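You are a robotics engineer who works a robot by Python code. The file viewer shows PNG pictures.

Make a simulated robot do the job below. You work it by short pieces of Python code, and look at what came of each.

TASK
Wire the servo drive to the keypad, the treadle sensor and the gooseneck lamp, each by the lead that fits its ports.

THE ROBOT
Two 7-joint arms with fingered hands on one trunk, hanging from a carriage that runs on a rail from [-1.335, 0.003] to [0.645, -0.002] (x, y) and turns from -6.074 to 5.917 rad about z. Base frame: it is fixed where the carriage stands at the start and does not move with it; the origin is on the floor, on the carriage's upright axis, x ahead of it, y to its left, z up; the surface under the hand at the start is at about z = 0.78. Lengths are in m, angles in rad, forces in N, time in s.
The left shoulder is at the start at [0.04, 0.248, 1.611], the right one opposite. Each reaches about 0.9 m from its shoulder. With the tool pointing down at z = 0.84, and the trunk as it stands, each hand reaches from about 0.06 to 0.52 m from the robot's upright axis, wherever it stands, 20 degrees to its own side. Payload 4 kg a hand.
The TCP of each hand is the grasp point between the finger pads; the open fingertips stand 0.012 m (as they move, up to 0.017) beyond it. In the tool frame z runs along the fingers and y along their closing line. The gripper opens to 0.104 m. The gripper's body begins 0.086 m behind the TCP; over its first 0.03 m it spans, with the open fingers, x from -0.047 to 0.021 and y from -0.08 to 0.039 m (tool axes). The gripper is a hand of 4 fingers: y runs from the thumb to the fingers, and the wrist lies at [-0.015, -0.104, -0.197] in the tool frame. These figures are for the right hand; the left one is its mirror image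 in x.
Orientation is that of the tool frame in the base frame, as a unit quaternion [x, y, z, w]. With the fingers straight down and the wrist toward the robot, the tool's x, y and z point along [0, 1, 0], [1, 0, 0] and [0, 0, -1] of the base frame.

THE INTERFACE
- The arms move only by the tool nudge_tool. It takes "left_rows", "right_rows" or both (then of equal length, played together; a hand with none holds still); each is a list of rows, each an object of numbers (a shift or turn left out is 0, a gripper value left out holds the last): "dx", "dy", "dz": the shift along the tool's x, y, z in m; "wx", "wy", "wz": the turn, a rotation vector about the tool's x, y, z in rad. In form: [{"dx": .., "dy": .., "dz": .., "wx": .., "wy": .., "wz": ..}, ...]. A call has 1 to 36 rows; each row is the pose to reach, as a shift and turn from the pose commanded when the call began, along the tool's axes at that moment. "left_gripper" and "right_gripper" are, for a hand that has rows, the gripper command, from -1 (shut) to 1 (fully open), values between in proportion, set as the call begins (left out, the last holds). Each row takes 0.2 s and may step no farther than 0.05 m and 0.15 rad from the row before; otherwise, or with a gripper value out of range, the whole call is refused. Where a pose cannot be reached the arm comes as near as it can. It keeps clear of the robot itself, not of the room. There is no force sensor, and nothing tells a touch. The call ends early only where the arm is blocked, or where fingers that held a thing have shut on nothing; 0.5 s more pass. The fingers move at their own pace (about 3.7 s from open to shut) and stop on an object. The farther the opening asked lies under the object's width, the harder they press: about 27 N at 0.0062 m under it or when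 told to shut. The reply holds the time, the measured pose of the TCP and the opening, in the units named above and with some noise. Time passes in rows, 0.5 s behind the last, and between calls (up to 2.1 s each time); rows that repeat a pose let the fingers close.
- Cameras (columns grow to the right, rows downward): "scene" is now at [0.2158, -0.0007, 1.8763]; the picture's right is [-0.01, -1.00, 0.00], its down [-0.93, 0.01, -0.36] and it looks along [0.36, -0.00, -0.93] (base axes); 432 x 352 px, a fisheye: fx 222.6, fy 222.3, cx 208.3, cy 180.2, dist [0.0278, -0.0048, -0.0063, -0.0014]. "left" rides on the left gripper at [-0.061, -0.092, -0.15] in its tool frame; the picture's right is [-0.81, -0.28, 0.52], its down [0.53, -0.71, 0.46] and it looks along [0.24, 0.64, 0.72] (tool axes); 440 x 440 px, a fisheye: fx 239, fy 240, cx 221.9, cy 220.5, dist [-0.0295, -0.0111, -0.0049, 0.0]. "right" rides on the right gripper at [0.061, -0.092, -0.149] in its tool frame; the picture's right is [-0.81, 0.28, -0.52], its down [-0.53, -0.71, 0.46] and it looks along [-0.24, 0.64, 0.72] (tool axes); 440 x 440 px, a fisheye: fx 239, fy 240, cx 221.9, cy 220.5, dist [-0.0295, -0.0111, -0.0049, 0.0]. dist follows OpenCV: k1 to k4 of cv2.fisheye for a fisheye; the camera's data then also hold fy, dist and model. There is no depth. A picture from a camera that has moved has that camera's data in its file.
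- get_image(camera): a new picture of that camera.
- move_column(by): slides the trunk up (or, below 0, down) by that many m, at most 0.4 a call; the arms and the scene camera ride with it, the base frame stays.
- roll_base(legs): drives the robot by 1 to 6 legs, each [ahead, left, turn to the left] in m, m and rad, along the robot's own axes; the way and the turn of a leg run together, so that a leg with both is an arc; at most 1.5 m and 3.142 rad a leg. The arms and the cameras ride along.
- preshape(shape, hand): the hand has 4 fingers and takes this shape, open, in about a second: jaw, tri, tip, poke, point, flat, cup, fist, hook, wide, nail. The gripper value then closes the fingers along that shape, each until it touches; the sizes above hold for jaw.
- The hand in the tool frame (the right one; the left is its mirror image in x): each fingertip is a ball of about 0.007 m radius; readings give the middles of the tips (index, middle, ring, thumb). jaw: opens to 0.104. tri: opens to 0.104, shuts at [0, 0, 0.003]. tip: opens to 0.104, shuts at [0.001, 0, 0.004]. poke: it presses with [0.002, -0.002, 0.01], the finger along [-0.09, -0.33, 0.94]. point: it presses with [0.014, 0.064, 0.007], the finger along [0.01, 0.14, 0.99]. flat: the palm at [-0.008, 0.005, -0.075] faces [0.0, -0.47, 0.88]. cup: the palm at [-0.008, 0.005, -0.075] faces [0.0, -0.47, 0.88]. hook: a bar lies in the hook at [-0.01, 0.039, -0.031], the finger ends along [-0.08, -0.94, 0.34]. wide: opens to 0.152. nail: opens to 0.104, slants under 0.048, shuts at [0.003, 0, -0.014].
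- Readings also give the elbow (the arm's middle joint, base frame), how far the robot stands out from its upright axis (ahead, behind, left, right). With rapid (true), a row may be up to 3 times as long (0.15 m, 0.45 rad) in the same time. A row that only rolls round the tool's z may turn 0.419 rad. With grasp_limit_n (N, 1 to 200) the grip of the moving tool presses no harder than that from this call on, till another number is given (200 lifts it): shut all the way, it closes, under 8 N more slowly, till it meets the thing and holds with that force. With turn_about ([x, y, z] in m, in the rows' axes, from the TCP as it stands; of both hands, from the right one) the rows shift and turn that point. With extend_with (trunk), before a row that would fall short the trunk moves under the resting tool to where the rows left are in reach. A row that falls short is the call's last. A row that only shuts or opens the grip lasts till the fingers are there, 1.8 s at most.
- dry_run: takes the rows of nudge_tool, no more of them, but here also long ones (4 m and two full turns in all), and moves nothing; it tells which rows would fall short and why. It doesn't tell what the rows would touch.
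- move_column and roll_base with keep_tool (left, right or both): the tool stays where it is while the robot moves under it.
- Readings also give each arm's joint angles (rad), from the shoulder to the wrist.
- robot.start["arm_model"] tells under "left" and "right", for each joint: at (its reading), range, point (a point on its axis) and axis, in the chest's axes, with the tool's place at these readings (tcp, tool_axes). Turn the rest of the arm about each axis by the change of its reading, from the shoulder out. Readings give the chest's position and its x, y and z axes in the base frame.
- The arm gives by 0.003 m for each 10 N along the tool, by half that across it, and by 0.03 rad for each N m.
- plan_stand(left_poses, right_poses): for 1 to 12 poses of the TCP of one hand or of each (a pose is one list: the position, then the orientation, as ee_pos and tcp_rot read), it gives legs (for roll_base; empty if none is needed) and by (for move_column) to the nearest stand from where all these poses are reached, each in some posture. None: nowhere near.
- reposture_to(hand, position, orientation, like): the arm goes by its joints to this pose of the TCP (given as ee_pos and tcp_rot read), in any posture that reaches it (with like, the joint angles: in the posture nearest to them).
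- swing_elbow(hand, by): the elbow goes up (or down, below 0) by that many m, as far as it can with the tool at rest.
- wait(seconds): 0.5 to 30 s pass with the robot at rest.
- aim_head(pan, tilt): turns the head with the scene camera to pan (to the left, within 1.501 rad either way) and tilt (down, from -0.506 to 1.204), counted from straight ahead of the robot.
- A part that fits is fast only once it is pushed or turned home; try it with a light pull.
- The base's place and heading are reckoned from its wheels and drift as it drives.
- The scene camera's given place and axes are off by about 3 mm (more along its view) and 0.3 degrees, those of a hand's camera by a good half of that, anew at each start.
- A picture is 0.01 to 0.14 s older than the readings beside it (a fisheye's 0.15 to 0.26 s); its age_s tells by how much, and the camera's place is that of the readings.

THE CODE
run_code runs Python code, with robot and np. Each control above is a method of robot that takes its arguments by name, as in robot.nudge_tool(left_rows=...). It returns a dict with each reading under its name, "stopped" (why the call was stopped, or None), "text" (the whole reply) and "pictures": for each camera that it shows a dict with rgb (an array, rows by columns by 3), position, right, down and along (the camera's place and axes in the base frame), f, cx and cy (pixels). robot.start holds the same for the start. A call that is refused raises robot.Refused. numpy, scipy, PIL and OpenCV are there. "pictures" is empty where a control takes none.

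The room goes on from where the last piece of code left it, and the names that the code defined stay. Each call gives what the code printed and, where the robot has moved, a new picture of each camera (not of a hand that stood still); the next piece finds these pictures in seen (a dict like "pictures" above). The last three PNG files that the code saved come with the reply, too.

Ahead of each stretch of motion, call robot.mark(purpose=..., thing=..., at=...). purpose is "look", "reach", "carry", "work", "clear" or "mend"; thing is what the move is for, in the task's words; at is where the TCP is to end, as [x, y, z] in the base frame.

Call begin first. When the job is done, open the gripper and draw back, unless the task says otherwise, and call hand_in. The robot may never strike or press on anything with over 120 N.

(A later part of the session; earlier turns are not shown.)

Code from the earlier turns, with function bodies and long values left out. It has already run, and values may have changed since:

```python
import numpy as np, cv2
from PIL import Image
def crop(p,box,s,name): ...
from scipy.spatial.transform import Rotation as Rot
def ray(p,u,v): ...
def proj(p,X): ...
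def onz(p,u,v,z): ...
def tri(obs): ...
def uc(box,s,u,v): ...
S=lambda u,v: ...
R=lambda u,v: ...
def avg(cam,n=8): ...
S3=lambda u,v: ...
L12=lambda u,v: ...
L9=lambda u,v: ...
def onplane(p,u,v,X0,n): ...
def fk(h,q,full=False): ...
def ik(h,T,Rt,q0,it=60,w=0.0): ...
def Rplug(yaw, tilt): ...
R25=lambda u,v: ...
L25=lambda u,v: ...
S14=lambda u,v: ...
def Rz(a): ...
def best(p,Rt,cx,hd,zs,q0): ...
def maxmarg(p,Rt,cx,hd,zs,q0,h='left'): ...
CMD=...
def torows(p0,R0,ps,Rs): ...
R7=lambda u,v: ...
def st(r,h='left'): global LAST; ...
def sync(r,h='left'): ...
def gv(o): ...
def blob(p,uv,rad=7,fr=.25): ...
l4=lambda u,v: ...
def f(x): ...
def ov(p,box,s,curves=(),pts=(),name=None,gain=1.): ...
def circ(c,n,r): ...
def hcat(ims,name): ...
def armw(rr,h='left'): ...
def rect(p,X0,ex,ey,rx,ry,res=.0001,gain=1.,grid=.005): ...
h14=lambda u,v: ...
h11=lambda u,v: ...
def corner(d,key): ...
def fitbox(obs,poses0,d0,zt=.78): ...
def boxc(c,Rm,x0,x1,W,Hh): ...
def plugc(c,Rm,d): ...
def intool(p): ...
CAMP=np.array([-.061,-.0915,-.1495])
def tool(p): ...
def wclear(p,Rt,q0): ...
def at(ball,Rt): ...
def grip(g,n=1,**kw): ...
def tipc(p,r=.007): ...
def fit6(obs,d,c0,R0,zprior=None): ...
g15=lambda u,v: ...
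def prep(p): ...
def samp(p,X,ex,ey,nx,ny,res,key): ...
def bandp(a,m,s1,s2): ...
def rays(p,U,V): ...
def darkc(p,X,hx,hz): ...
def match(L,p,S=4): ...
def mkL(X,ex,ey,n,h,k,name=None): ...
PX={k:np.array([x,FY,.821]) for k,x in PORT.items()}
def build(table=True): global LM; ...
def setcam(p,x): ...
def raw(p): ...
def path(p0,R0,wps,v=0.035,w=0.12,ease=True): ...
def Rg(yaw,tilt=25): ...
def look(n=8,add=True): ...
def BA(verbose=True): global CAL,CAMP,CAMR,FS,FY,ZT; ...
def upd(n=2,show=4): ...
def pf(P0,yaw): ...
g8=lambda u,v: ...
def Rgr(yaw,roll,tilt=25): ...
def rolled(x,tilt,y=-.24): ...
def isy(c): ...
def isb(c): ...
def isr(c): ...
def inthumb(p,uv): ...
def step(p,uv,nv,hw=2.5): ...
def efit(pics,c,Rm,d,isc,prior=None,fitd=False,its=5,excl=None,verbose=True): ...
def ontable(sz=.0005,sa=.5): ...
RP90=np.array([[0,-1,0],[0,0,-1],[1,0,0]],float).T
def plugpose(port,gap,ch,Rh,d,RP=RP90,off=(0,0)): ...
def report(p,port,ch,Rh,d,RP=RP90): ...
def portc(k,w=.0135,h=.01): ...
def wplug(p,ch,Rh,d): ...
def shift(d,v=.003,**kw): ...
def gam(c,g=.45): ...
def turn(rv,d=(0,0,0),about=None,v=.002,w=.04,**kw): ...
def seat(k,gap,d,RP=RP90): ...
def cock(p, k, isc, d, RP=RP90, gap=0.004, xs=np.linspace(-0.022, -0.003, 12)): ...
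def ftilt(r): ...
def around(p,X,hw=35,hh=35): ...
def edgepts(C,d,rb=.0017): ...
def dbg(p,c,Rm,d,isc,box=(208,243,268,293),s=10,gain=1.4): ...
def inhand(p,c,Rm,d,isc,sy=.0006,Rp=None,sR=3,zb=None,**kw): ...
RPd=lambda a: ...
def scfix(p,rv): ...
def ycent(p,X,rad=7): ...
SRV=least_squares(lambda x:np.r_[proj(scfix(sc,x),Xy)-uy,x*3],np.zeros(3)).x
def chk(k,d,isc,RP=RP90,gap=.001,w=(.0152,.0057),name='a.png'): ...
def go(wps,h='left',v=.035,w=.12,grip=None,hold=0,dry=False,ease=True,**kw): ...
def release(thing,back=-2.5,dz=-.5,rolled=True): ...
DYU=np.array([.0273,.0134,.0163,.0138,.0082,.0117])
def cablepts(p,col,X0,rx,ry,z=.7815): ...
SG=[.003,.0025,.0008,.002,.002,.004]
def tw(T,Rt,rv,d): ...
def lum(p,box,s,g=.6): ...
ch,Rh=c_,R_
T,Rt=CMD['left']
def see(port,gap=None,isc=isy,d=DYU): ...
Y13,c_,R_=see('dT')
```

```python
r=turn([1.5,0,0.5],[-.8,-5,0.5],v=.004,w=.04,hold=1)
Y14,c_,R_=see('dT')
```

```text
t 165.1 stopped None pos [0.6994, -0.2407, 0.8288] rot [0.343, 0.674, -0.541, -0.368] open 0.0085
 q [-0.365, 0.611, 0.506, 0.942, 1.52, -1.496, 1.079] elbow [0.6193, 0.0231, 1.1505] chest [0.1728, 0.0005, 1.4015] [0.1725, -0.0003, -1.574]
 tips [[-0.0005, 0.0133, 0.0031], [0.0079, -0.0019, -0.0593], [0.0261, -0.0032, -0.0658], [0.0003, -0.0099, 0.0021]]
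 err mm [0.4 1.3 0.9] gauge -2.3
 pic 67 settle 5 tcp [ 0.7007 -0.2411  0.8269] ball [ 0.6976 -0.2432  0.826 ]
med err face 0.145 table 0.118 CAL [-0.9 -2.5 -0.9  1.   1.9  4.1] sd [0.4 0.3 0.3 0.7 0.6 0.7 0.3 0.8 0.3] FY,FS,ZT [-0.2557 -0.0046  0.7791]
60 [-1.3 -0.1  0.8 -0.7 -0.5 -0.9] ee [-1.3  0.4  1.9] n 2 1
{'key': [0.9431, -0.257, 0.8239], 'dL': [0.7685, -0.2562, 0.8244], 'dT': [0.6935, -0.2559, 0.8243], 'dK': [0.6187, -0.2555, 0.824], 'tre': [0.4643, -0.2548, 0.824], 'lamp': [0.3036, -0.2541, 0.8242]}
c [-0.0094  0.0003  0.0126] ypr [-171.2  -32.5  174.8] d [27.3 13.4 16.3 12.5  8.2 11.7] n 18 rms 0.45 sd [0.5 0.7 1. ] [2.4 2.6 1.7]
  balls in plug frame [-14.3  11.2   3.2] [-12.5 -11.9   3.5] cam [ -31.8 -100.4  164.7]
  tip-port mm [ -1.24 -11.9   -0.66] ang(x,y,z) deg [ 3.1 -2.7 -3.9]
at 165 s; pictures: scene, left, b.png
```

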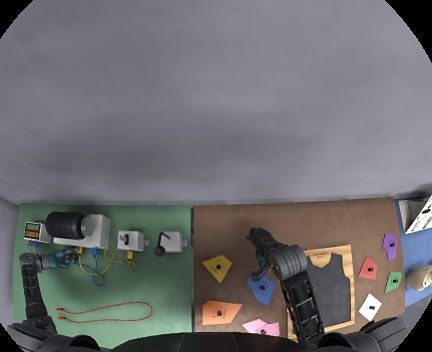

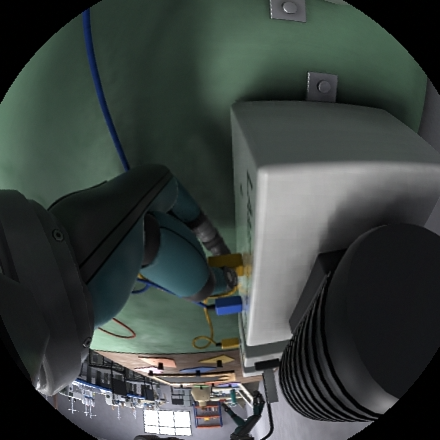

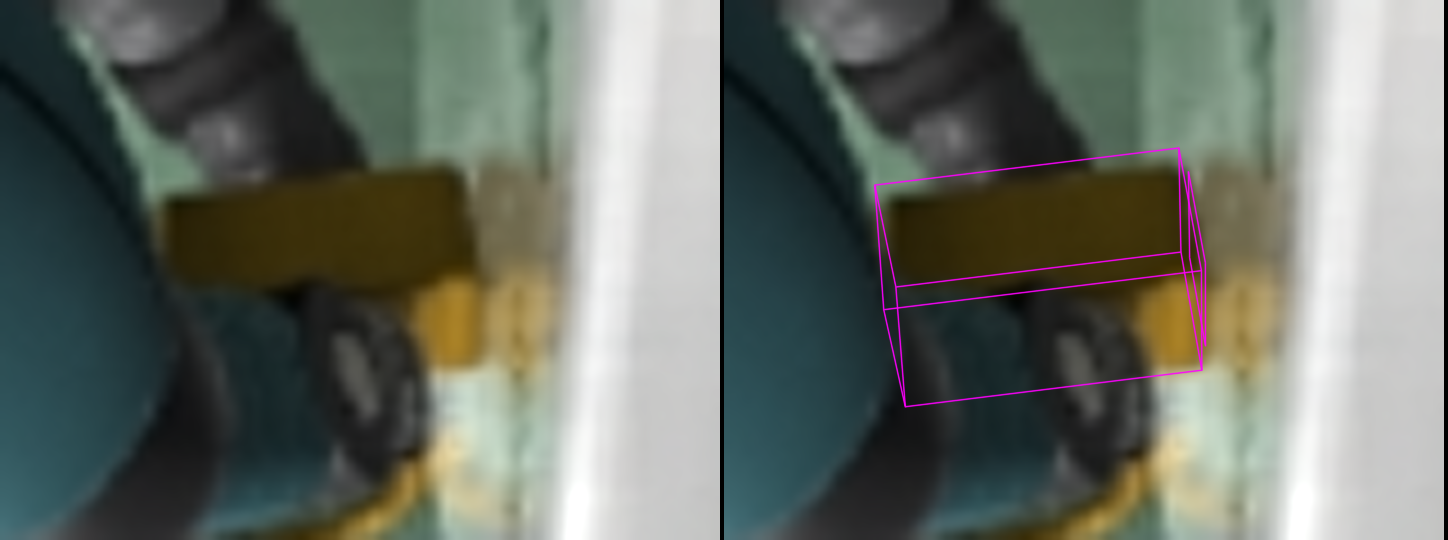

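```python
r=shift([-.5,-3,0.3],v=.004,hold=2)
g=ftilt(r)
Y15,c_,R_=see('dT',gap=0)
a=Image.open('b.png').copy();a.save('a.png')
print('gauge',g)
```

```text
t 166.0 stopped None pos [0.6992, -0.2448, 0.8276] rot [0.343, 0.675, -0.539, -0.369] open 0.0081
 q [-0.356, 0.613, 0.503, 0.939, 1.517, -1.496, 1.084] elbow [0.6191, 0.0214, 1.1539] chest [0.1732, 0.0005, 1.4014] [0.1726, -0.0003, -1.574]
 tips [[-0.0005, 0.0133, 0.0031], [0.0079, -0.0019, -0.0593], [0.0261, -0.0032, -0.0658], [0.0042, -0.0084, 0.0021]]
 err mm [ 0.3 -0.5 -0.4] gauge -2.4
 pic 68 settle 1 tcp [ 0.6988 -0.2436  0.828 ] ball [ 0.6957 -0.2456  0.8271]
med err face 0.145 table 0.117 CAL [-0.9 -2.4 -0.9  1.1  2.   4.1] sd [0.4 0.3 0.3 0.7 0.6 0.7 0.3 0.8 0.3] FY,FS,ZT [-0.2556 -0.0047  0.7791]
61 [ 0.4 -0.7 -0.4 -0.3 -0.7 -2. ] ee [ 0.4 -1.2 -0.4] n 1 1
{'key': [0.9431, -0.257, 0.8238], 'dL': [0.7685, -0.2562, 0.8244], 'dT': [0.6935, -0.2558, 0.8243], 'dK': [0.6187, -0.2555, 0.8241], 'tre': [0.4643, -0.2548, 0.8241], 'lamp': [0.3037, -0.254, 0.8244]}
c [-0.0118  0.      0.0145] ypr [-169.7  -31.   175.4] d [27.3 13.4 16.3 12.5  8.2 11.7] n 15 rms 0.53 sd [8.3 1.8 5.1] [1.3 3.7 2.2]
  balls in plug frame [-17.4  10.8   3.7] [-18.6 -11.4   2.3] cam [-28.3 -97.2 168. ]
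  tip-port mm [ -1.58 -17.99  -0.82] ang(x,y,z) deg [ 1.8 -4.1 -2.6]
gauge -2.4
at 166 s; pictures: scene, left, b.png, a.png
```

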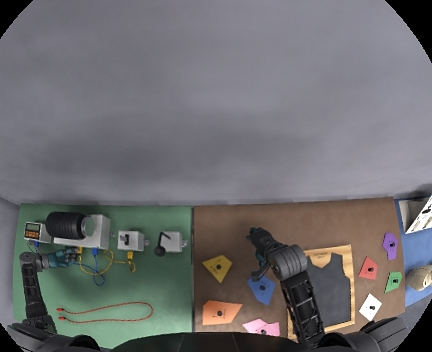

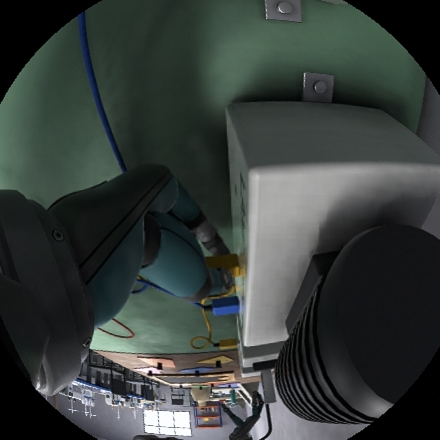

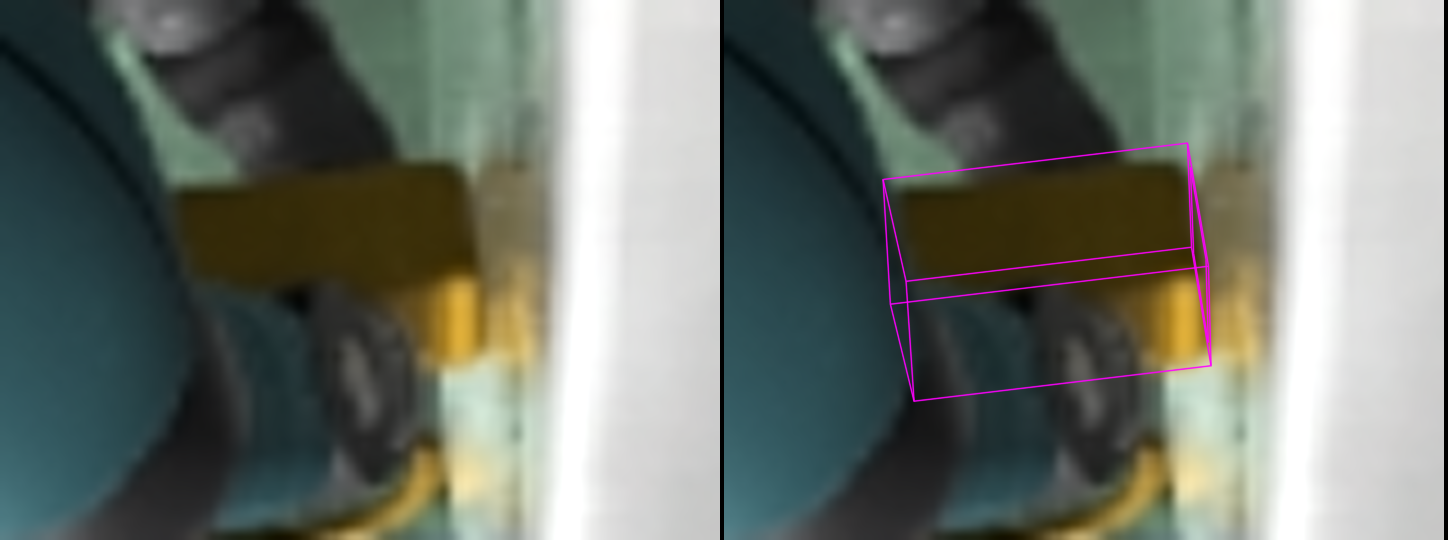

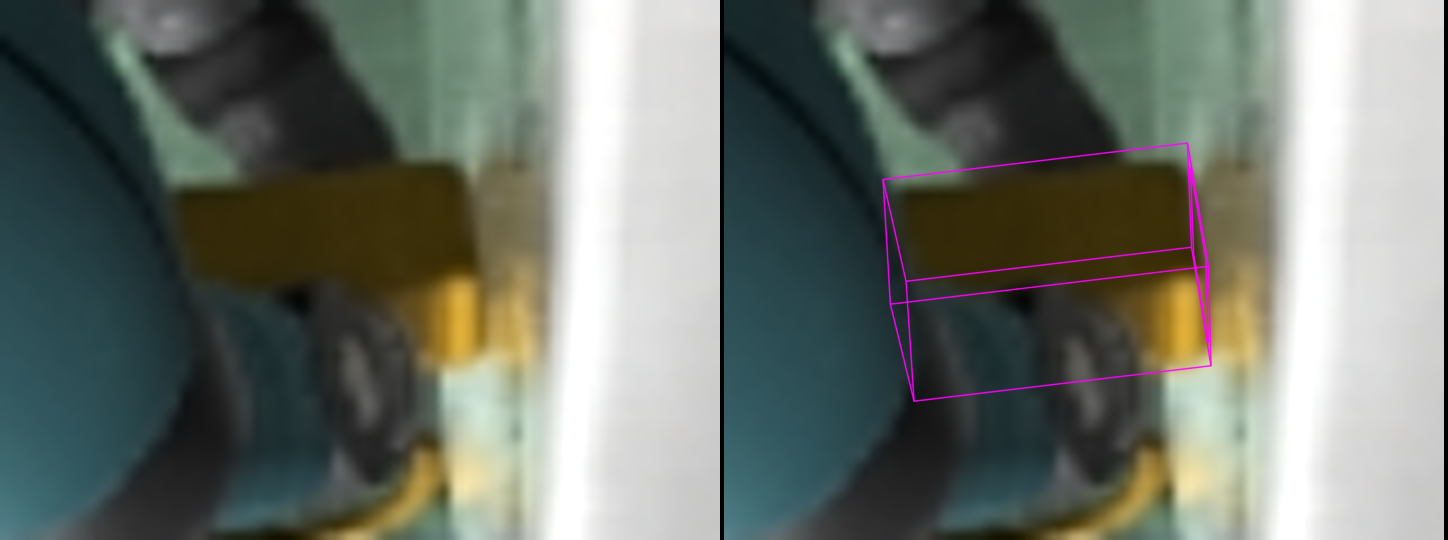

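```python
T,Rt=CMD['left']
robot.mark(purpose='work',thing='light pull on the yellow plug in the servo drive',at=(T+[0,.004,0]).tolist())
r=turn([-3,0,0],[2.5,16.5,-1.8],v=.009,w=.05,hold=1)
Y16,c_,R_=see('dT',gap=0)
S=scfix(avg('scene'),SRV)
Image.fromarray(ov(S,(10,195,200,340),7,gain=1.2)).save('a.png')
```

```text
t 167.5 stopped None pos [0.6998, -0.2404, 0.827] rot [0.358, 0.656, -0.562, -0.356] open 0.0096
 q [-0.374, 0.593, 0.534, 0.93, 1.543, -1.485, 1.002] elbow [0.6112, 0.0295, 1.1482] chest [0.1716, -0.0, 1.4016] [0.1725, -0.0003, -1.574]
 tips [[-0.0005, 0.0133, 0.0031], [0.0079, -0.0019, -0.0593], [0.0261, -0.0032, -0.0658], [-0.0006, -0.0112, 0.0031]]
 err mm [ -2.  -12.6   1.3] gauge 0.5
 pic 69 settle 2 tcp [ 0.6984 -0.2404  0.8268] ball [ 0.6953 -0.2425  0.8261]
med err face 0.139 table 0.114 CAL [-0.9 -2.4 -0.9  1.   2.   4.1] sd [0.4 0.3 0.3 0.7 0.6 0.7 0.3 0.8 0.3] FY,FS,ZT [-0.2557 -0.0047  0.7791]
62 [ 0.3 -0.2  0.2 -0.4 -0.1 -3.6] ee [1.4 0.  0.2] n 2 1
{'key': [0.9431, -0.257, 0.8238], 'dL': [0.7685, -0.2562, 0.8243], 'dT': [0.6935, -0.2559, 0.8243], 'dK': [0.6187, -0.2555, 0.8241], 'tre': [0.4643, -0.2548, 0.824], 'lamp': [0.3037, -0.254, 0.8243]}
c [-0.0102  0.0006  0.0121] ypr [-175.7  -32.3  177.9] d [27.3 13.4 16.3 12.5  8.2 11.7] n 18 rms 0.48 sd [0.5 0.7 1. ] [2.4 2.6 1.7]
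  balls in plug frame [-13.7  11.9   2.3] [-12.1 -12.6   2.5] cam [-37.2 -96.4 165.3]
  tip-port mm [ -0.97 -11.76  -0.59] ang(x,y,z) deg [ 3.1 -3.9 -3.4]
at 167 s; pictures: scene, right, left, b.png, a.png
```

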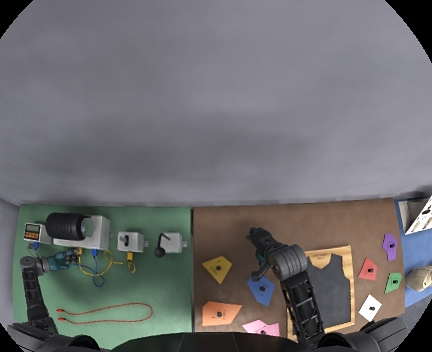

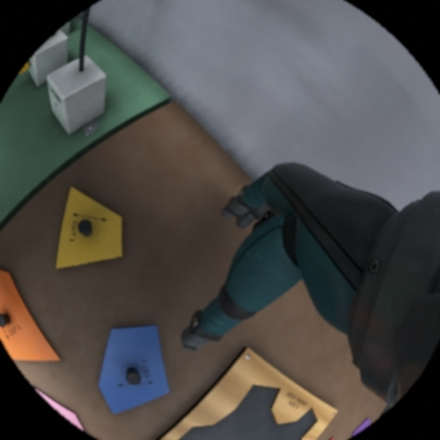

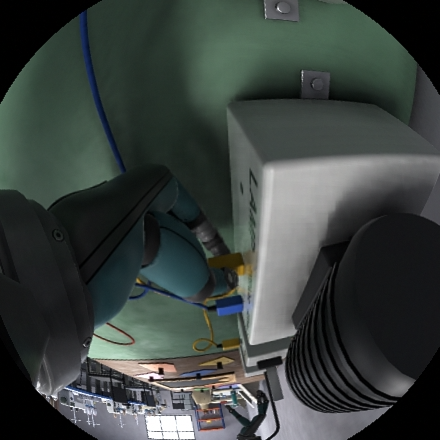

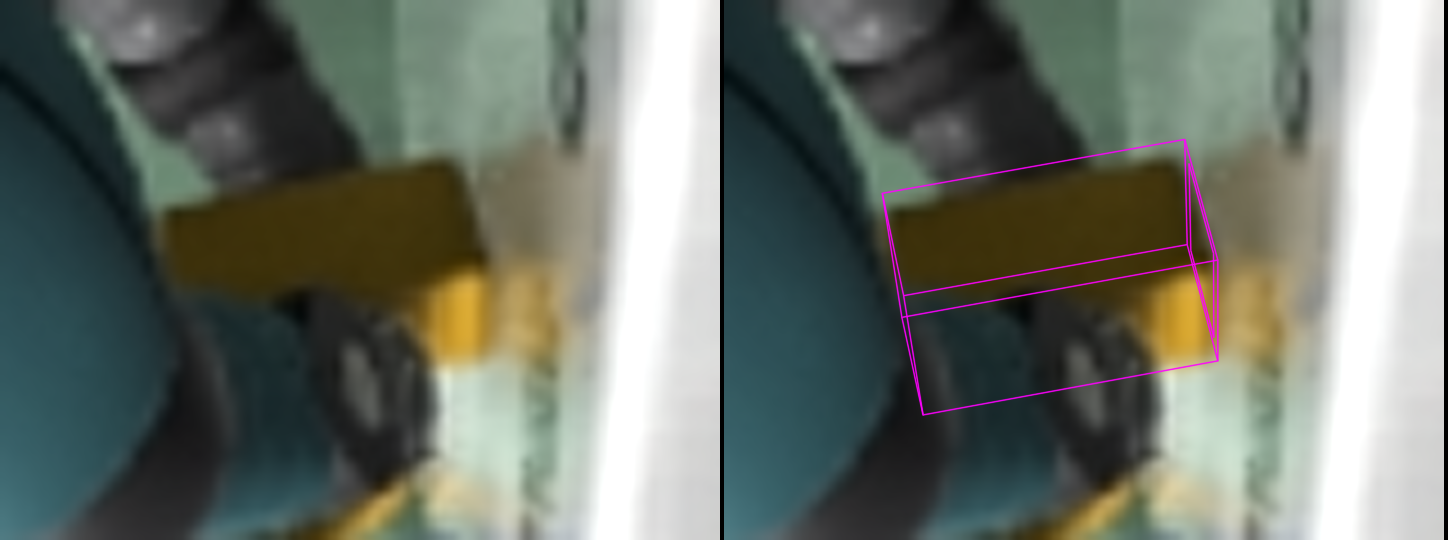

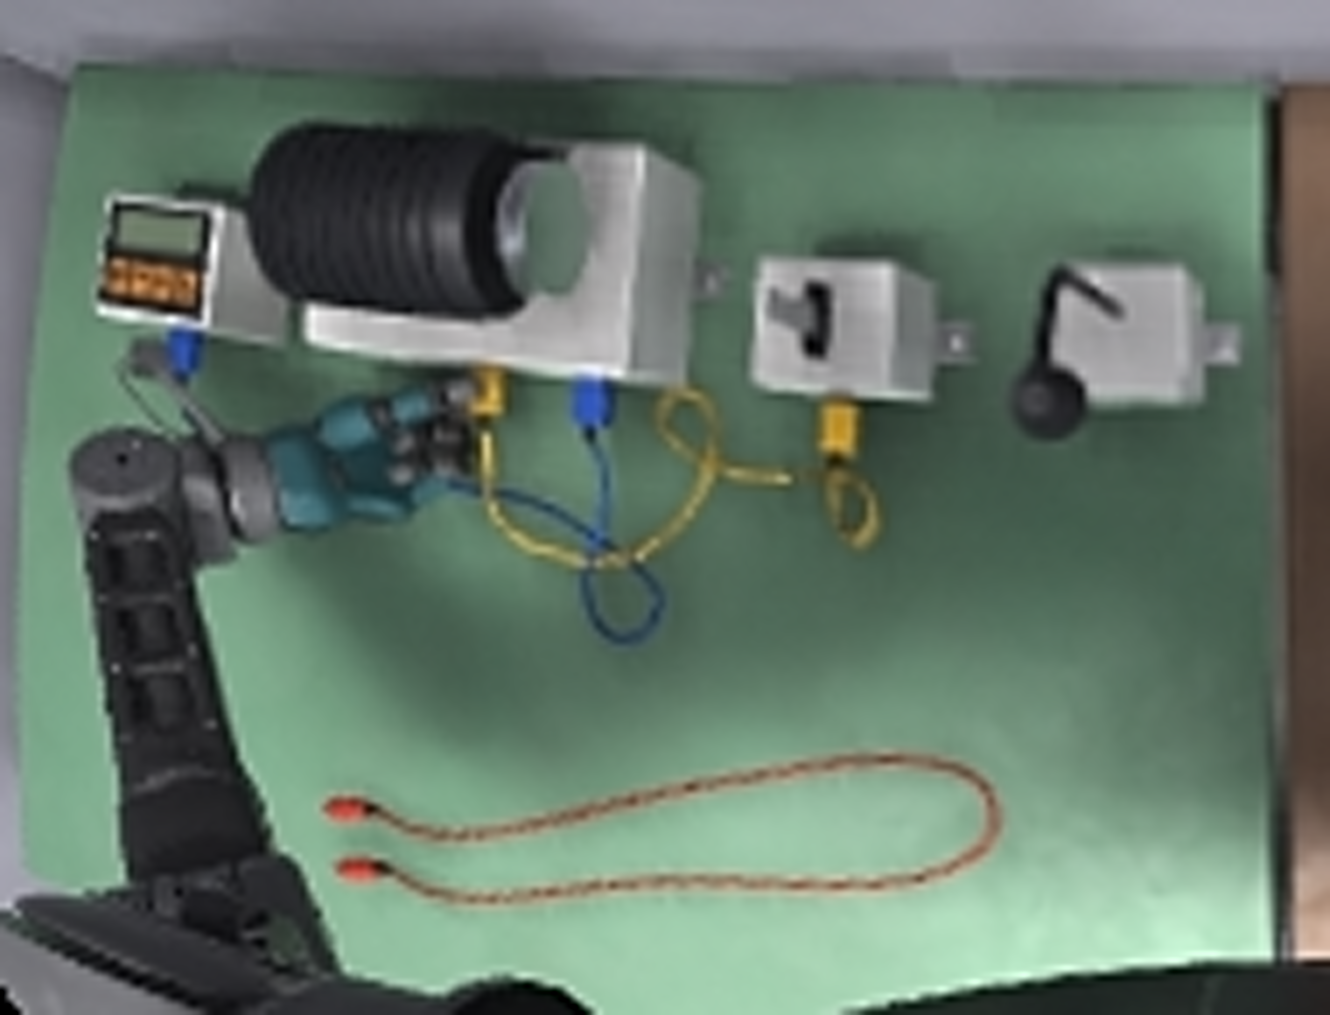

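```python
r=release('yellow lead plug in the servo drive',back=-2)
Y17=look(add=False)
p=Y17
hcat([ov(p,around(p,PX['dT']+[-.03,.02,0],60,45),8,gain=1.3)],'b.png')
Rtd=Rg(-90,25)
pre=at(PX['tre']+[0,.035,.04],Rtd);fin=at(PX['tre']+[0,.017,0],Rtd)
T,Rt=CMD['left']
mid=at([.64,-.175,.895],Rgr(-90,-45,27))
go([mid,pre],dry=True)
LH=np.array([.306,-.246,1.03])
def armpts(T,Rt,q0):
    C=np.array(LAST['chest axes']).T;c=np.array(LAST['chest position'])
    q,e=ik('left',C.T@(T-c),C.T@Rt,q0);_,_,ps,axs=fk('left',q,True);return q,e,[C@x+c for x in ps]
q0=np.array(LAST['left_joint angles'])
for nm,(T_,R_) in dict(mid=mid,pre=pre,fin=fin).items():
    q0,e,ps=armpts(T_,R_,q0);cam=T_+R_@CAMP
    print(nm,q0.round(2),round(e,4),'cam',cam.round(3),'d',np.linalg.norm(cam-LH).round(3),'wrist',ps[5].round(3),np.linalg.norm(ps[5]-LH).round(3),'elbow',ps[3].round(3))
print([j['range'] for j in robot.start['arm_model']['left']['joints']] if 'joints' in robot.start['arm_model']['left'] else robot.start['arm_model']['left'].keys())
```

```text
t 168.7 stopped None pos [0.6981, -0.239, 0.8256] rot [0.356, 0.657, -0.56, -0.357] open 0.0225
 q [-0.367, 0.595, 0.529, 0.922, 1.541, -1.487, 1.004] elbow [0.6157, 0.0244, 1.1485] chest [0.1714, 0.0004, 1.4016] [0.1725, -0.0003, -1.574]
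 tips [[-0.0009, 0.02, 0.0038], [0.008, -0.0052, -0.0499], [0.0246, -0.0064, -0.0558], [0.0002, -0.0188, 0.0032]]
 err mm [-0.7  3.6 -1. ] gauge 0.0
t 170.3 stopped None pos [0.7494, -0.1957, 0.8614] rot [0.418, 0.649, -0.567, -0.286] open 0.0225
 q [-0.562, 0.604, 0.688, 1.047, 1.609, -1.44, 0.876] elbow [0.6183, 0.0724, 1.1726] chest [0.1715, 0.0003, 1.4012] [0.1725, -0.0003, -1.574]
 tips [[-0.0009, 0.02, 0.0038], [0.0099, -0.0035, -0.0474], [0.0254, -0.0068, -0.0547], [0.0002, -0.0188, 0.0032]]
 err mm [ 0.6  1.9 -0.2] gauge 0.1
 pic 70 settle 7 tcp [ 0.7478 -0.1954  0.8606] ball [ 0.7448 -0.1975  0.8596]
14 rows every row is in reach
left fingertips at the last pose, as now bent (base frame): [[0.484, -0.219, 0.866], [0.457, -0.19, 0.907], [0.452, -0.173, 0.907], [0.446, -0.221, 0.865]]
mid [-1.05  0.27  0.66  2.07  0.9  -0.99  1.45] 0.0 cam [ 0.684 -0.168  1.081] d 0.389 wrist [ 0.675 -0.08   1.098] 0.411 elbow [0.525 0.212 1.227]
pre [-0.92 -0.37 -0.04  2.13 -1.14 -0.9   2.1 ] 0.0 cam [ 0.364 -0.219  1.026] d 0.064 wrist [ 0.345 -0.131  1.036] 0.122 elbow [0.302 0.182 1.195]
fin [-0.81 -0.36  0.01  1.97 -1.16 -0.88  2.15] 0.0 cam [ 0.364 -0.237  0.986] d 0.073 wrist [ 0.345 -0.149  0.996] 0.11 elbow [0.307 0.157 1.168]
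dict_keys(['at', 'range', 'point', 'axis', 'slides', 'tcp', 'tool_axes'])
at 170 s; pictures: scene, left, b.png
```

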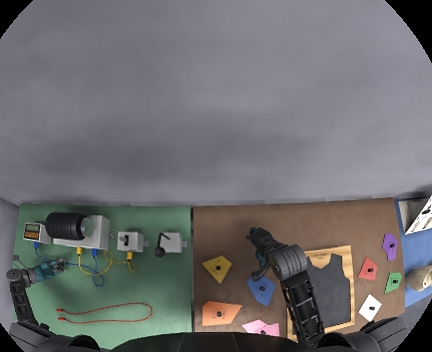

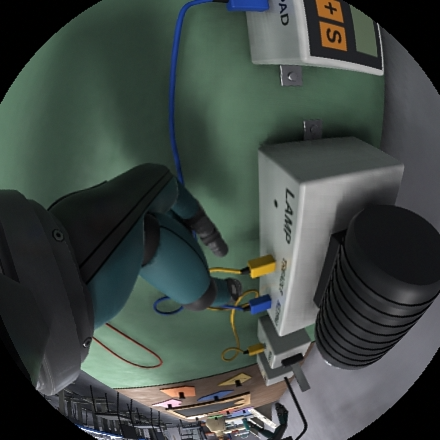

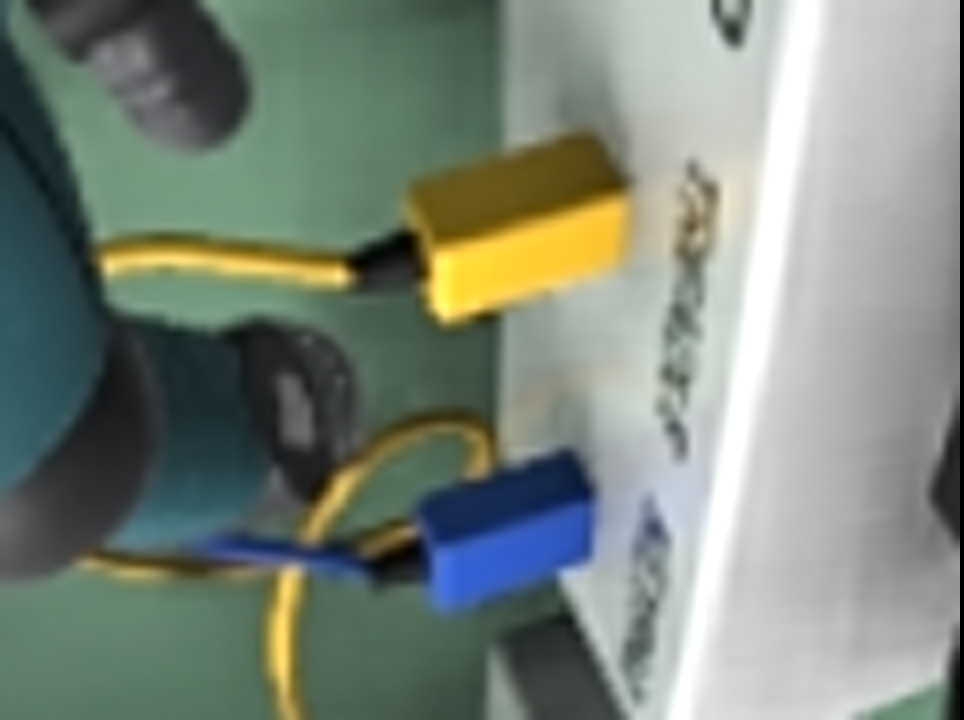

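```python
print(np.round(robot.start['arm_model']['left']['range'],2).tolist())
pre=at(PX['tre']+[0,.027,.026],Rtd)
mid=at([.62,-.175,.89],Rgr(-90,-48,28))
robot.mark(purpose='mend',thing='yellow plug in the treadle sensor, 4 mm short of home',at=fin[0].tolist())
r=go([mid,pre],v=.028,w=.11,grip=gv(.028))
Z1=look();Z1['sg']=SG;upd(2,1);CMD['left']=(Z1['T'],Z1['R'])
p=Z1
bx=around(p,PX['tre']+[0,.015,0],50,45)
hcat([ov(p,bx,8,gain=1.),ov(p,bx,8,portc('tre')+seat('tre',.0043,DYU)+tipc(p),gain=1.)],'b.png')
```

```text
[[-1.15, 2.97], [-0.4, 2.57], [-2.57, 2.57], [0.03, 2.51], [-2.86, 2.86], [-2.01, 2.01], [-3.0, 3.0]]
t 175.1 stopped None pos [0.4641, -0.2265, 0.8527] rot [0.66, 0.718, -0.137, 0.172] open 0.0261
 q [-0.843, -0.052, -0.182, 2.07, -1.028, -1.161, 2.278] elbow [0.3995, 0.179, 1.1668] chest [0.1714, 0.0004, 1.402] [0.1725, -0.0003, -1.574]
 tips [[0.0007, 0.0203, 0.0038], [0.0099, -0.0035, -0.0474], [0.0254, -0.0068, -0.0547], [-0.0002, -0.0225, 0.003]]
 err mm [ 0.4 -0.5 -0.6] gauge 0.0
 pic 71 settle 7 tcp [ 0.4627 -0.2277  0.8524] ball [ 0.4632 -0.2296  0.8491]
med err face 0.145 table 0.117 CAL [-0.8 -2.4 -0.9  1.2  2.   4.4] sd [0.4 0.3 0.3 0.7 0.6 0.7 0.3 0.8 0.3] FY,FS,ZT [-0.2556 -0.0047  0.779 ]
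63 [0.7 0.6 0.2 0.  0.  0. ] ee [1.4 1.2 0.3] n 0 0
{'key': [0.943, -0.257, 0.8239], 'dL': [0.7684, -0.2562, 0.8244], 'dT': [0.6935, -0.2558, 0.8243], 'dK': [0.6186, -0.2555, 0.8242], 'tre': [0.4642, -0.2547, 0.8241], 'lamp': [0.3036, -0.254, 0.8243]}
at 175 s; pictures: scene, left, b.png
```

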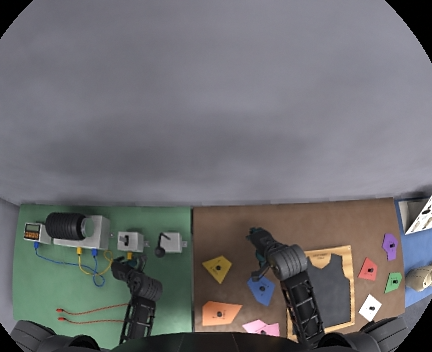

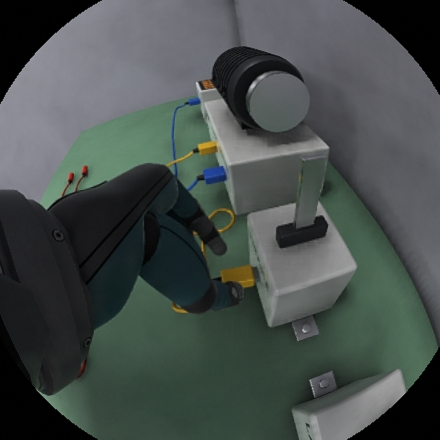

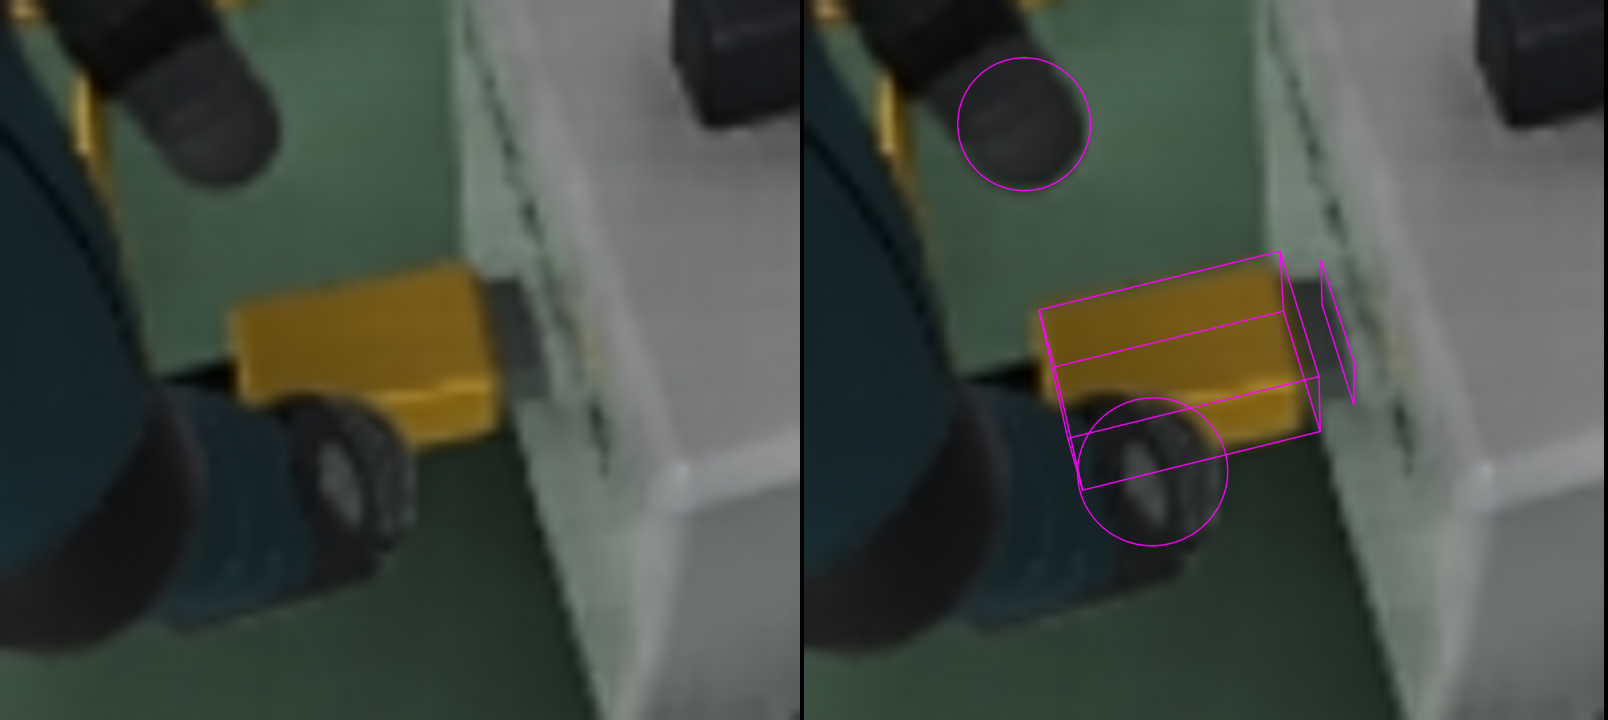

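```python
def inport(k,s=.0005,sR=4):
    def pr(c_,R_,d_):
        a=R_[:,0];t=(PX[k][1]-c_[1])/a[1];X=c_+t*a-PX[k]
        return np.r_[X[0]/s,X[2]/s,Rot.from_matrix(R_@RP90.T).as_rotvec()/np.radians(sR)]
    return pr
def wfit(p,k,gap,d=DYU,isc=isy):
    c,Rm,_=efit([p],PX[k]+[0,gap,0],RP90,d,isc,inport(k),excl=lambda p,X,uv,part,kind:part=='T')
    print('  front-port mm',((c-PX[k])*1e3).round(1),'ang',Rot.from_matrix(Rm@RP90.T).as_rotvec(degrees=True).round(1),'balls',[((p['T']+p['R']@t-PX[k])*1e3).round(1) for t in p['tips'][[0,3]]])
    return c,Rm
c1,R1=wfit(Z1,'tre',.0055)
g=c1-R1[:,0]*.013;print(g-PX['tre'])
```

```text
c [ 0.4641 -0.2488  0.824 ] ypr [-92.7   1.5 -87.9] d [27.3 13.4 16.3 12.5  8.2 11.7] n 26 rms 0.24 sd [0.3 0.1 0.4] [2.4 0.8 1.4]
  front-port mm [-0.1  5.9 -0.1] ang [ 1.4 -2.1 -2.8] balls [array([19.6, 28.5, 25.4]), array([-23. ,  24.1,  25.1])]
[0.0005 0.0189 0.0002]
at 175 s; pictures: none, as the robot has not moved
```

```python
fin=at(PX['tre']+[.0006,.019,.0001],Rtd)
r=go([fin],v=.012)
r=grip(-1,n=2,grasp_limit_n=12)
print(ftilt(r))
Z2=look();Z2['sg']=SG;upd(2,1);CMD['left']=(Z2['T'],Z2['R'])
p=Z2;c1,R1=wfit(p,'tre',.0059)
bx=around(p,PX['tre']+[0,.015,0],50,45)
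hcat([ov(p,bx,8,gain=1.3),ov(p,bx,8,portc('tre')+seat('tre',.0059,DYU)+tipc(p),gain=1.3)],'b.png')
```

```text
t 176.4 stopped None pos [0.4665, -0.2329, 0.8292] rot [0.662, 0.717, -0.131, 0.173] open 0.0261
 q [-0.754, 0.105, -0.264, 1.976, -0.955, -1.267, 2.395] elbow [0.4481, 0.1588, 1.1478] chest [0.1715, 0.0004, 1.4021] [0.1725, -0.0003, -1.574]
 tips [[0.0007, 0.0203, 0.0038], [0.0099, -0.0035, -0.0474], [0.0254, -0.0068, -0.0547], [-0.0002, -0.0225, 0.003]]
 err mm [2.3 1.  1.7] gauge 0.1
t 178.1 stopped None pos [0.4667, -0.2324, 0.8288] rot [0.662, 0.718, -0.131, 0.172] open 0.0117
 q [-0.754, 0.103, -0.262, 1.976, -0.955, -1.267, 2.393] elbow [0.4481, 0.1588, 1.1478] chest [0.1715, 0.0005, 1.402] [0.1725, -0.0003, -1.574]
 tips [[-0.0005, 0.0101, 0.0041], [0.0089, -0.0023, -0.0543], [0.0243, -0.007, -0.0625], [-0.0004, -0.0147, 0.0036]]
-0.1
 pic 72 settle 2 tcp [ 0.4663 -0.2339  0.8291] ball [ 0.4669 -0.2357  0.8258]
med err face 0.154 table 0.111 CAL [-0.8 -2.4 -0.9  1.2  2.   4.3] sd [0.4 0.3 0.3 0.7 0.6 0.7 0.3 0.8 0.3] FY,FS,ZT [-0.2556 -0.0046  0.7791]
64 [ 0.5  1.  -0.2 -0.1 -0.   0.6] ee [ 0.4  1.5 -0.3] n 1 1
{'key': [0.943, -0.257, 0.824], 'dL': [0.7685, -0.2562, 0.8244], 'dT': [0.6935, -0.2558, 0.8244], 'dK': [0.6186, -0.2555, 0.8242], 'tre': [0.4642, -0.2548, 0.8241], 'lamp': [0.3035, -0.254, 0.8244]}
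c [ 0.465  -0.2494  0.8245] ypr [-91.    0.1 -88.1] d [27.3 13.4 16.3 12.5  8.2 11.7] n 26 rms 0.45 sd [0.3 0.2 0.4] [1.8 1.  1.5]
  front-port mm [0.8 5.4 0.4] ang [ 0.1 -1.9 -1. ] balls [array([13. , 20.6,  1.7]), array([-11.7,  18.7,   1.1])]
at 178 s; pictures: scene, left, b.png
```

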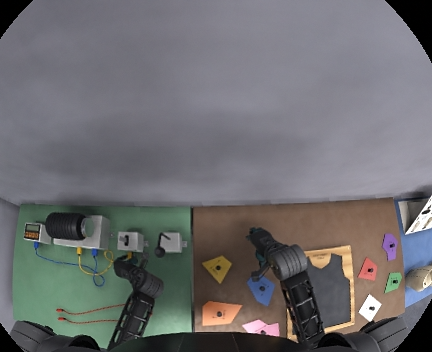

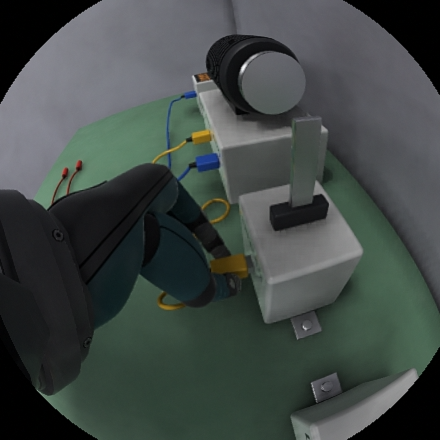

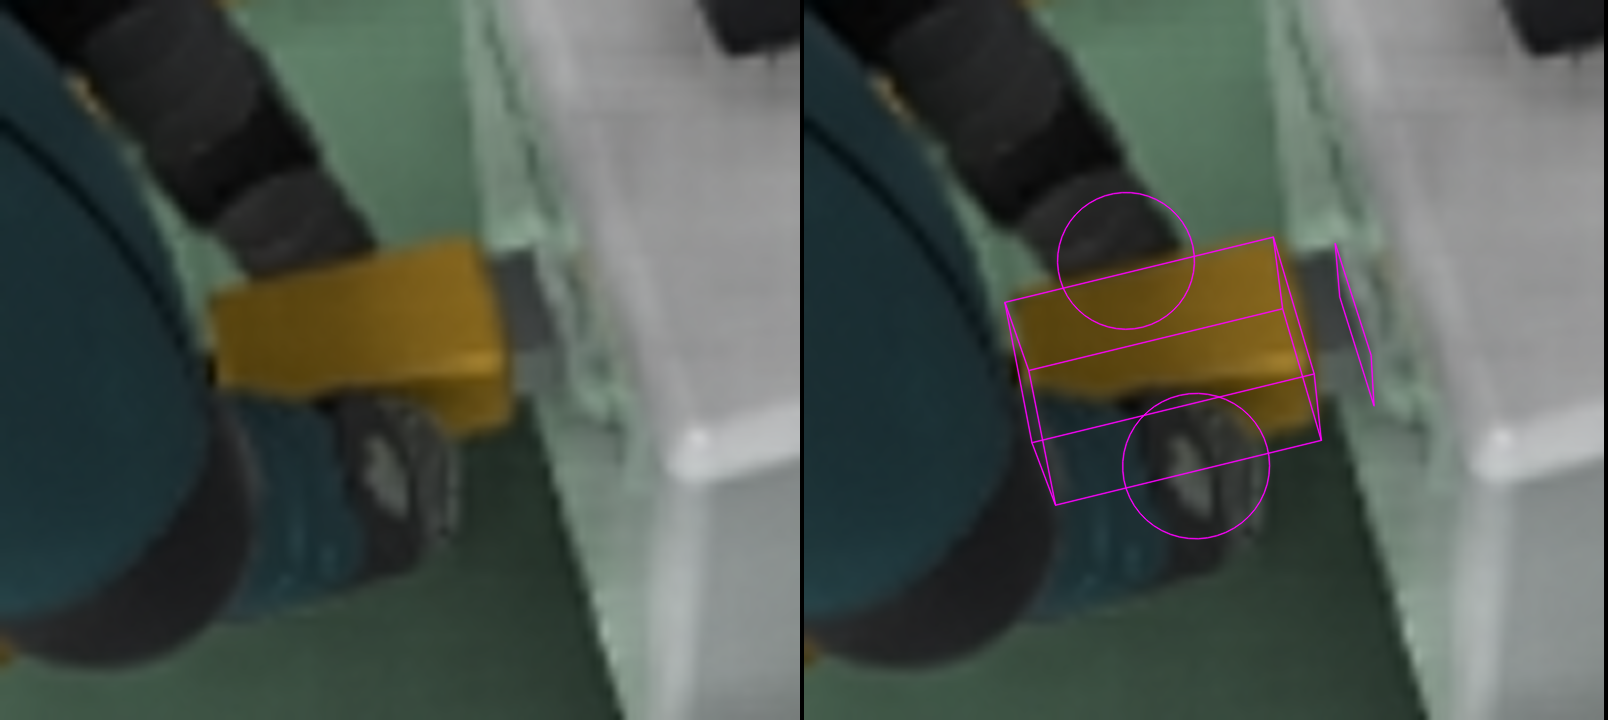

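```python
T,Rt=CMD['left']
robot.mark(purpose='work',thing='press the yellow plug home in the treadle sensor',at=(T+[0,-.007,0]).tolist())
r=turn([0,0,3],[-1.4,-12,-.4],v=.006,w=.04,grip=-1,grasp_limit_n=18,hold=1)
def see2(k,gap,d=DYU):
    p=look();p['sg']=SG;upd(2,1);CMD['left']=(p['T'],p['R'])
    c1,R1=wfit(p,k,gap)
    bx=around(p,PX[k]+[0,.015,0],45,35)
    hcat([ov(p,bx,8,gain=1.3),ov(p,bx,8,portc(k)+seat(k,c1[1]-PX[k][1],d)+tipc(p),gain=1.3)],'b.png');return p
Z3=see2('tre',.003)
```

```text
t 179.3 stopped None pos [0.4646, -0.2353, 0.8282] rot [0.644, 0.735, -0.122, 0.174] open 0.0105
 q [-0.684, 0.178, -0.332, 1.958, -0.888, -1.396, 2.457] elbow [0.4677, 0.1361, 1.1362] chest [0.1719, 0.0015, 1.4013] [0.1726, -0.0003, -1.574]
 tips [[-0.0007, 0.0109, 0.0029], [0.0091, -0.0013, -0.0595], [0.0249, -0.0037, -0.0657], [0.0016, -0.0127, 0.002]]
 err mm [-0.7  9.6 -0.3] gauge -1.9
 pic 73 settle 2 tcp [ 0.4634 -0.2355  0.8266] ball [ 0.4641 -0.2372  0.8233]
med err face 0.14 table 0.114 CAL [-0.8 -2.4 -0.9  1.1  2.   4.2] sd [0.4 0.3 0.3 0.7 0.6 0.7 0.3 0.8 0.3] FY,FS,ZT [-0.2556 -0.0046  0.7791]
65 [0.6 0.1 0.8 0.  0.  0. ] ee [1.2 0.2 1.6] n 0 0
{'key': [0.9431, -0.257, 0.8239], 'dL': [0.7685, -0.2562, 0.8244], 'dT': [0.6935, -0.2558, 0.8243], 'dK': [0.6187, -0.2555, 0.8241], 'tre': [0.4643, -0.2548, 0.8241], 'lamp': [0.3037, -0.254, 0.8243]}
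c [ 0.4635 -0.2395  0.8236] ypr [-88.7  -0.9 -89.7] d [27.3 13.4 16.3 12.5  8.2 11.7] n 7 rms 0.63 sd [ 0.7 10.   1. ] [3.9 2.3 3.2]
  front-port mm [-0.8 15.3 -0.5] ang [-0.9 -0.3  1.3] balls [array([10.9, 19.1,  1.4]), array([-12.8,  18.2,   0.3])]
at 179 s; pictures: scene, left, b.png
```

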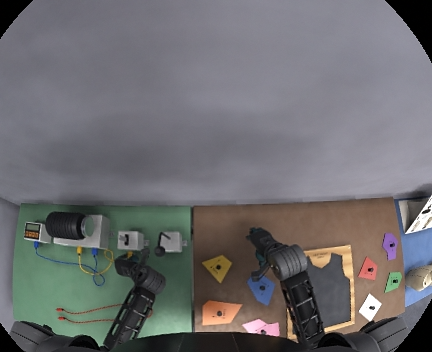

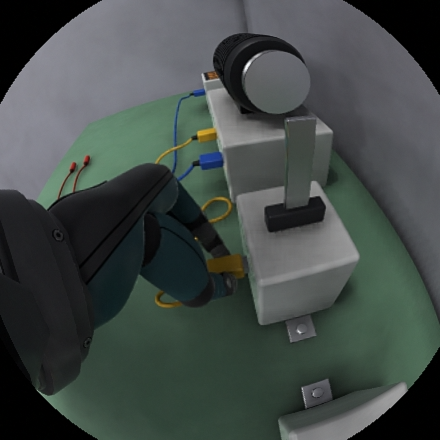

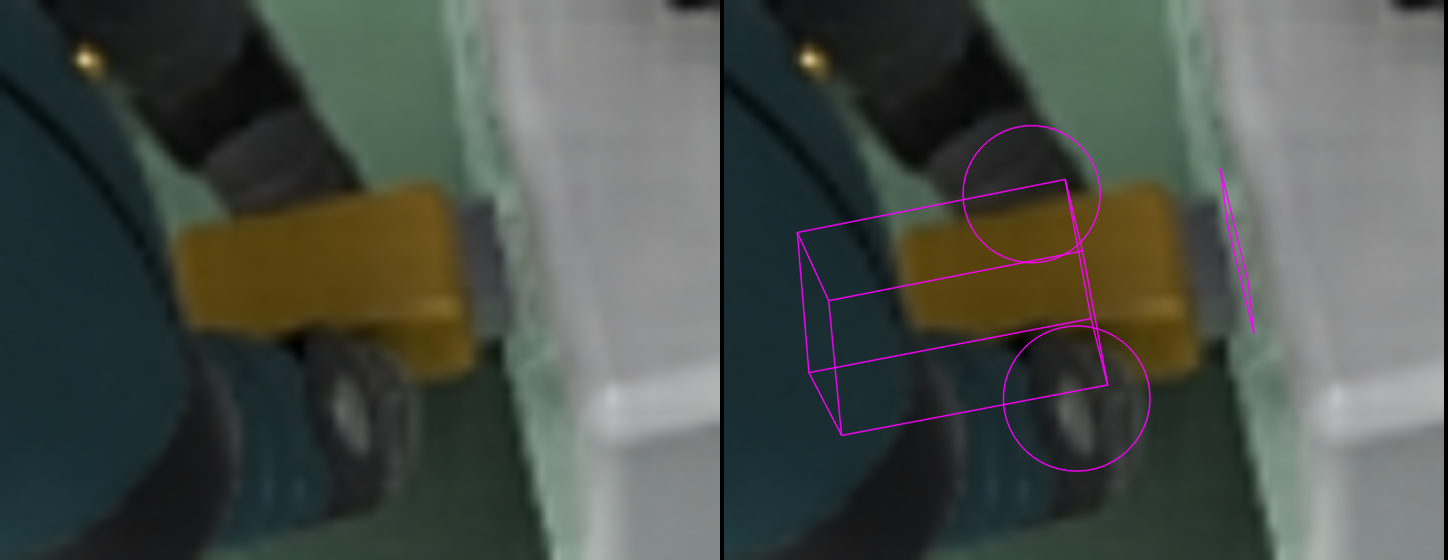

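```python
c1,R1=wfit(Z3,'tre',.006)
hcat([lum(q,(204,244,262,286),10,g=.8) for q in (Z2,Z3)],'a.png')
```

```text
c [ 0.4634 -0.2493  0.8234] ypr [-90.4  -1.  -88.4] d [27.3 13.4 16.3 12.5  8.2 11.7] n 25 rms 0.46 sd [0.3 0.1 0.4] [2.3 0.9 1.4]
  front-port mm [-0.9  5.5 -0.6] ang [-1.  -1.6 -0.4] balls [array([10.9, 19.1,  1.4]), array([-12.8,  18.2,   0.3])]
at 179 s; pictures: a.png
```

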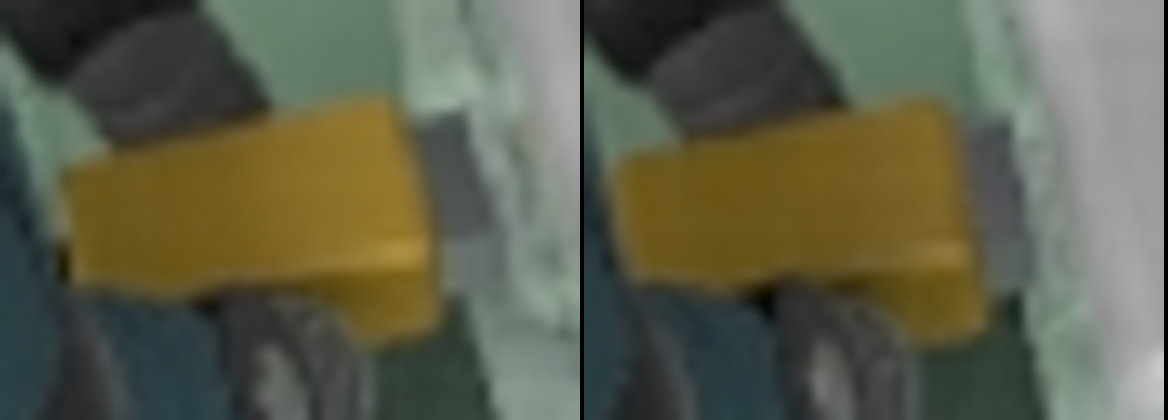

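```python
r=turn([0,0,2.5],[0,-6.5,.6],v=.005,w=.04,grip=-1,grasp_limit_n=20,hold=1)
Z4=see2('tre',.005)
hcat([lum(q,(204,244,262,286),10,g=.8) for q in (Z3,Z4)],'a.png')
```

```text
t 180.6 stopped None pos [0.463, -0.2425, 0.8289] rot [0.628, 0.748, -0.12, 0.175] open 0.01
 q [-0.639, 0.216, -0.367, 1.946, -0.843, -1.466, 2.499] elbow [0.482, 0.1245, 1.1296] chest [0.1716, 0.002, 1.4015] [0.1725, -0.0003, -1.574]
 tips [[-0.0011, 0.0124, 0.0041], [0.0091, -0.0013, -0.0595], [0.0249, -0.0037, -0.0657], [0.0016, -0.0127, 0.002]]
 err mm [-0.9 -0.6  0.9] gauge -2.4
 pic 74 settle 3 tcp [ 0.464  -0.2416  0.8276] ball [ 0.4648 -0.2434  0.8243]
med err face 0.139 table 0.11 CAL [-0.8 -2.4 -0.8  1.2  2.1  4.4] sd [0.4 0.3 0.3 0.7 0.6 0.7 0.3 0.8 0.3] FY,FS,ZT [-0.2556 -0.0047  0.779 ]
66 [-0.5 -0.4  0.6  0.   0.   0. ] ee [-1.  -0.9  1.3] n 0 0
{'key': [0.943, -0.257, 0.8239], 'dL': [0.7684, -0.2562, 0.8244], 'dT': [0.6934, -0.2558, 0.8243], 'dK': [0.6186, -0.2555, 0.8241], 'tre': [0.4642, -0.2547, 0.824], 'lamp': [0.3036, -0.254, 0.8243]}
c [ 0.4637 -0.2457  0.8237] ypr [-89.7  -0.2 -89.7] d [27.3 13.4 16.3 12.5  8.2 11.7] n 6 rms 0.43 sd [0.5 9.9 0.7] [3.9 2.4 3.3]
  front-port mm [-0.5  9.  -0.3] ang [-0.2 -0.3  0.3] balls [array([12.1, 12.3,  1.5]), array([-13.2,  11. ,   1.3])]
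at 181 s; pictures: scene, left, b.png, a.png
```

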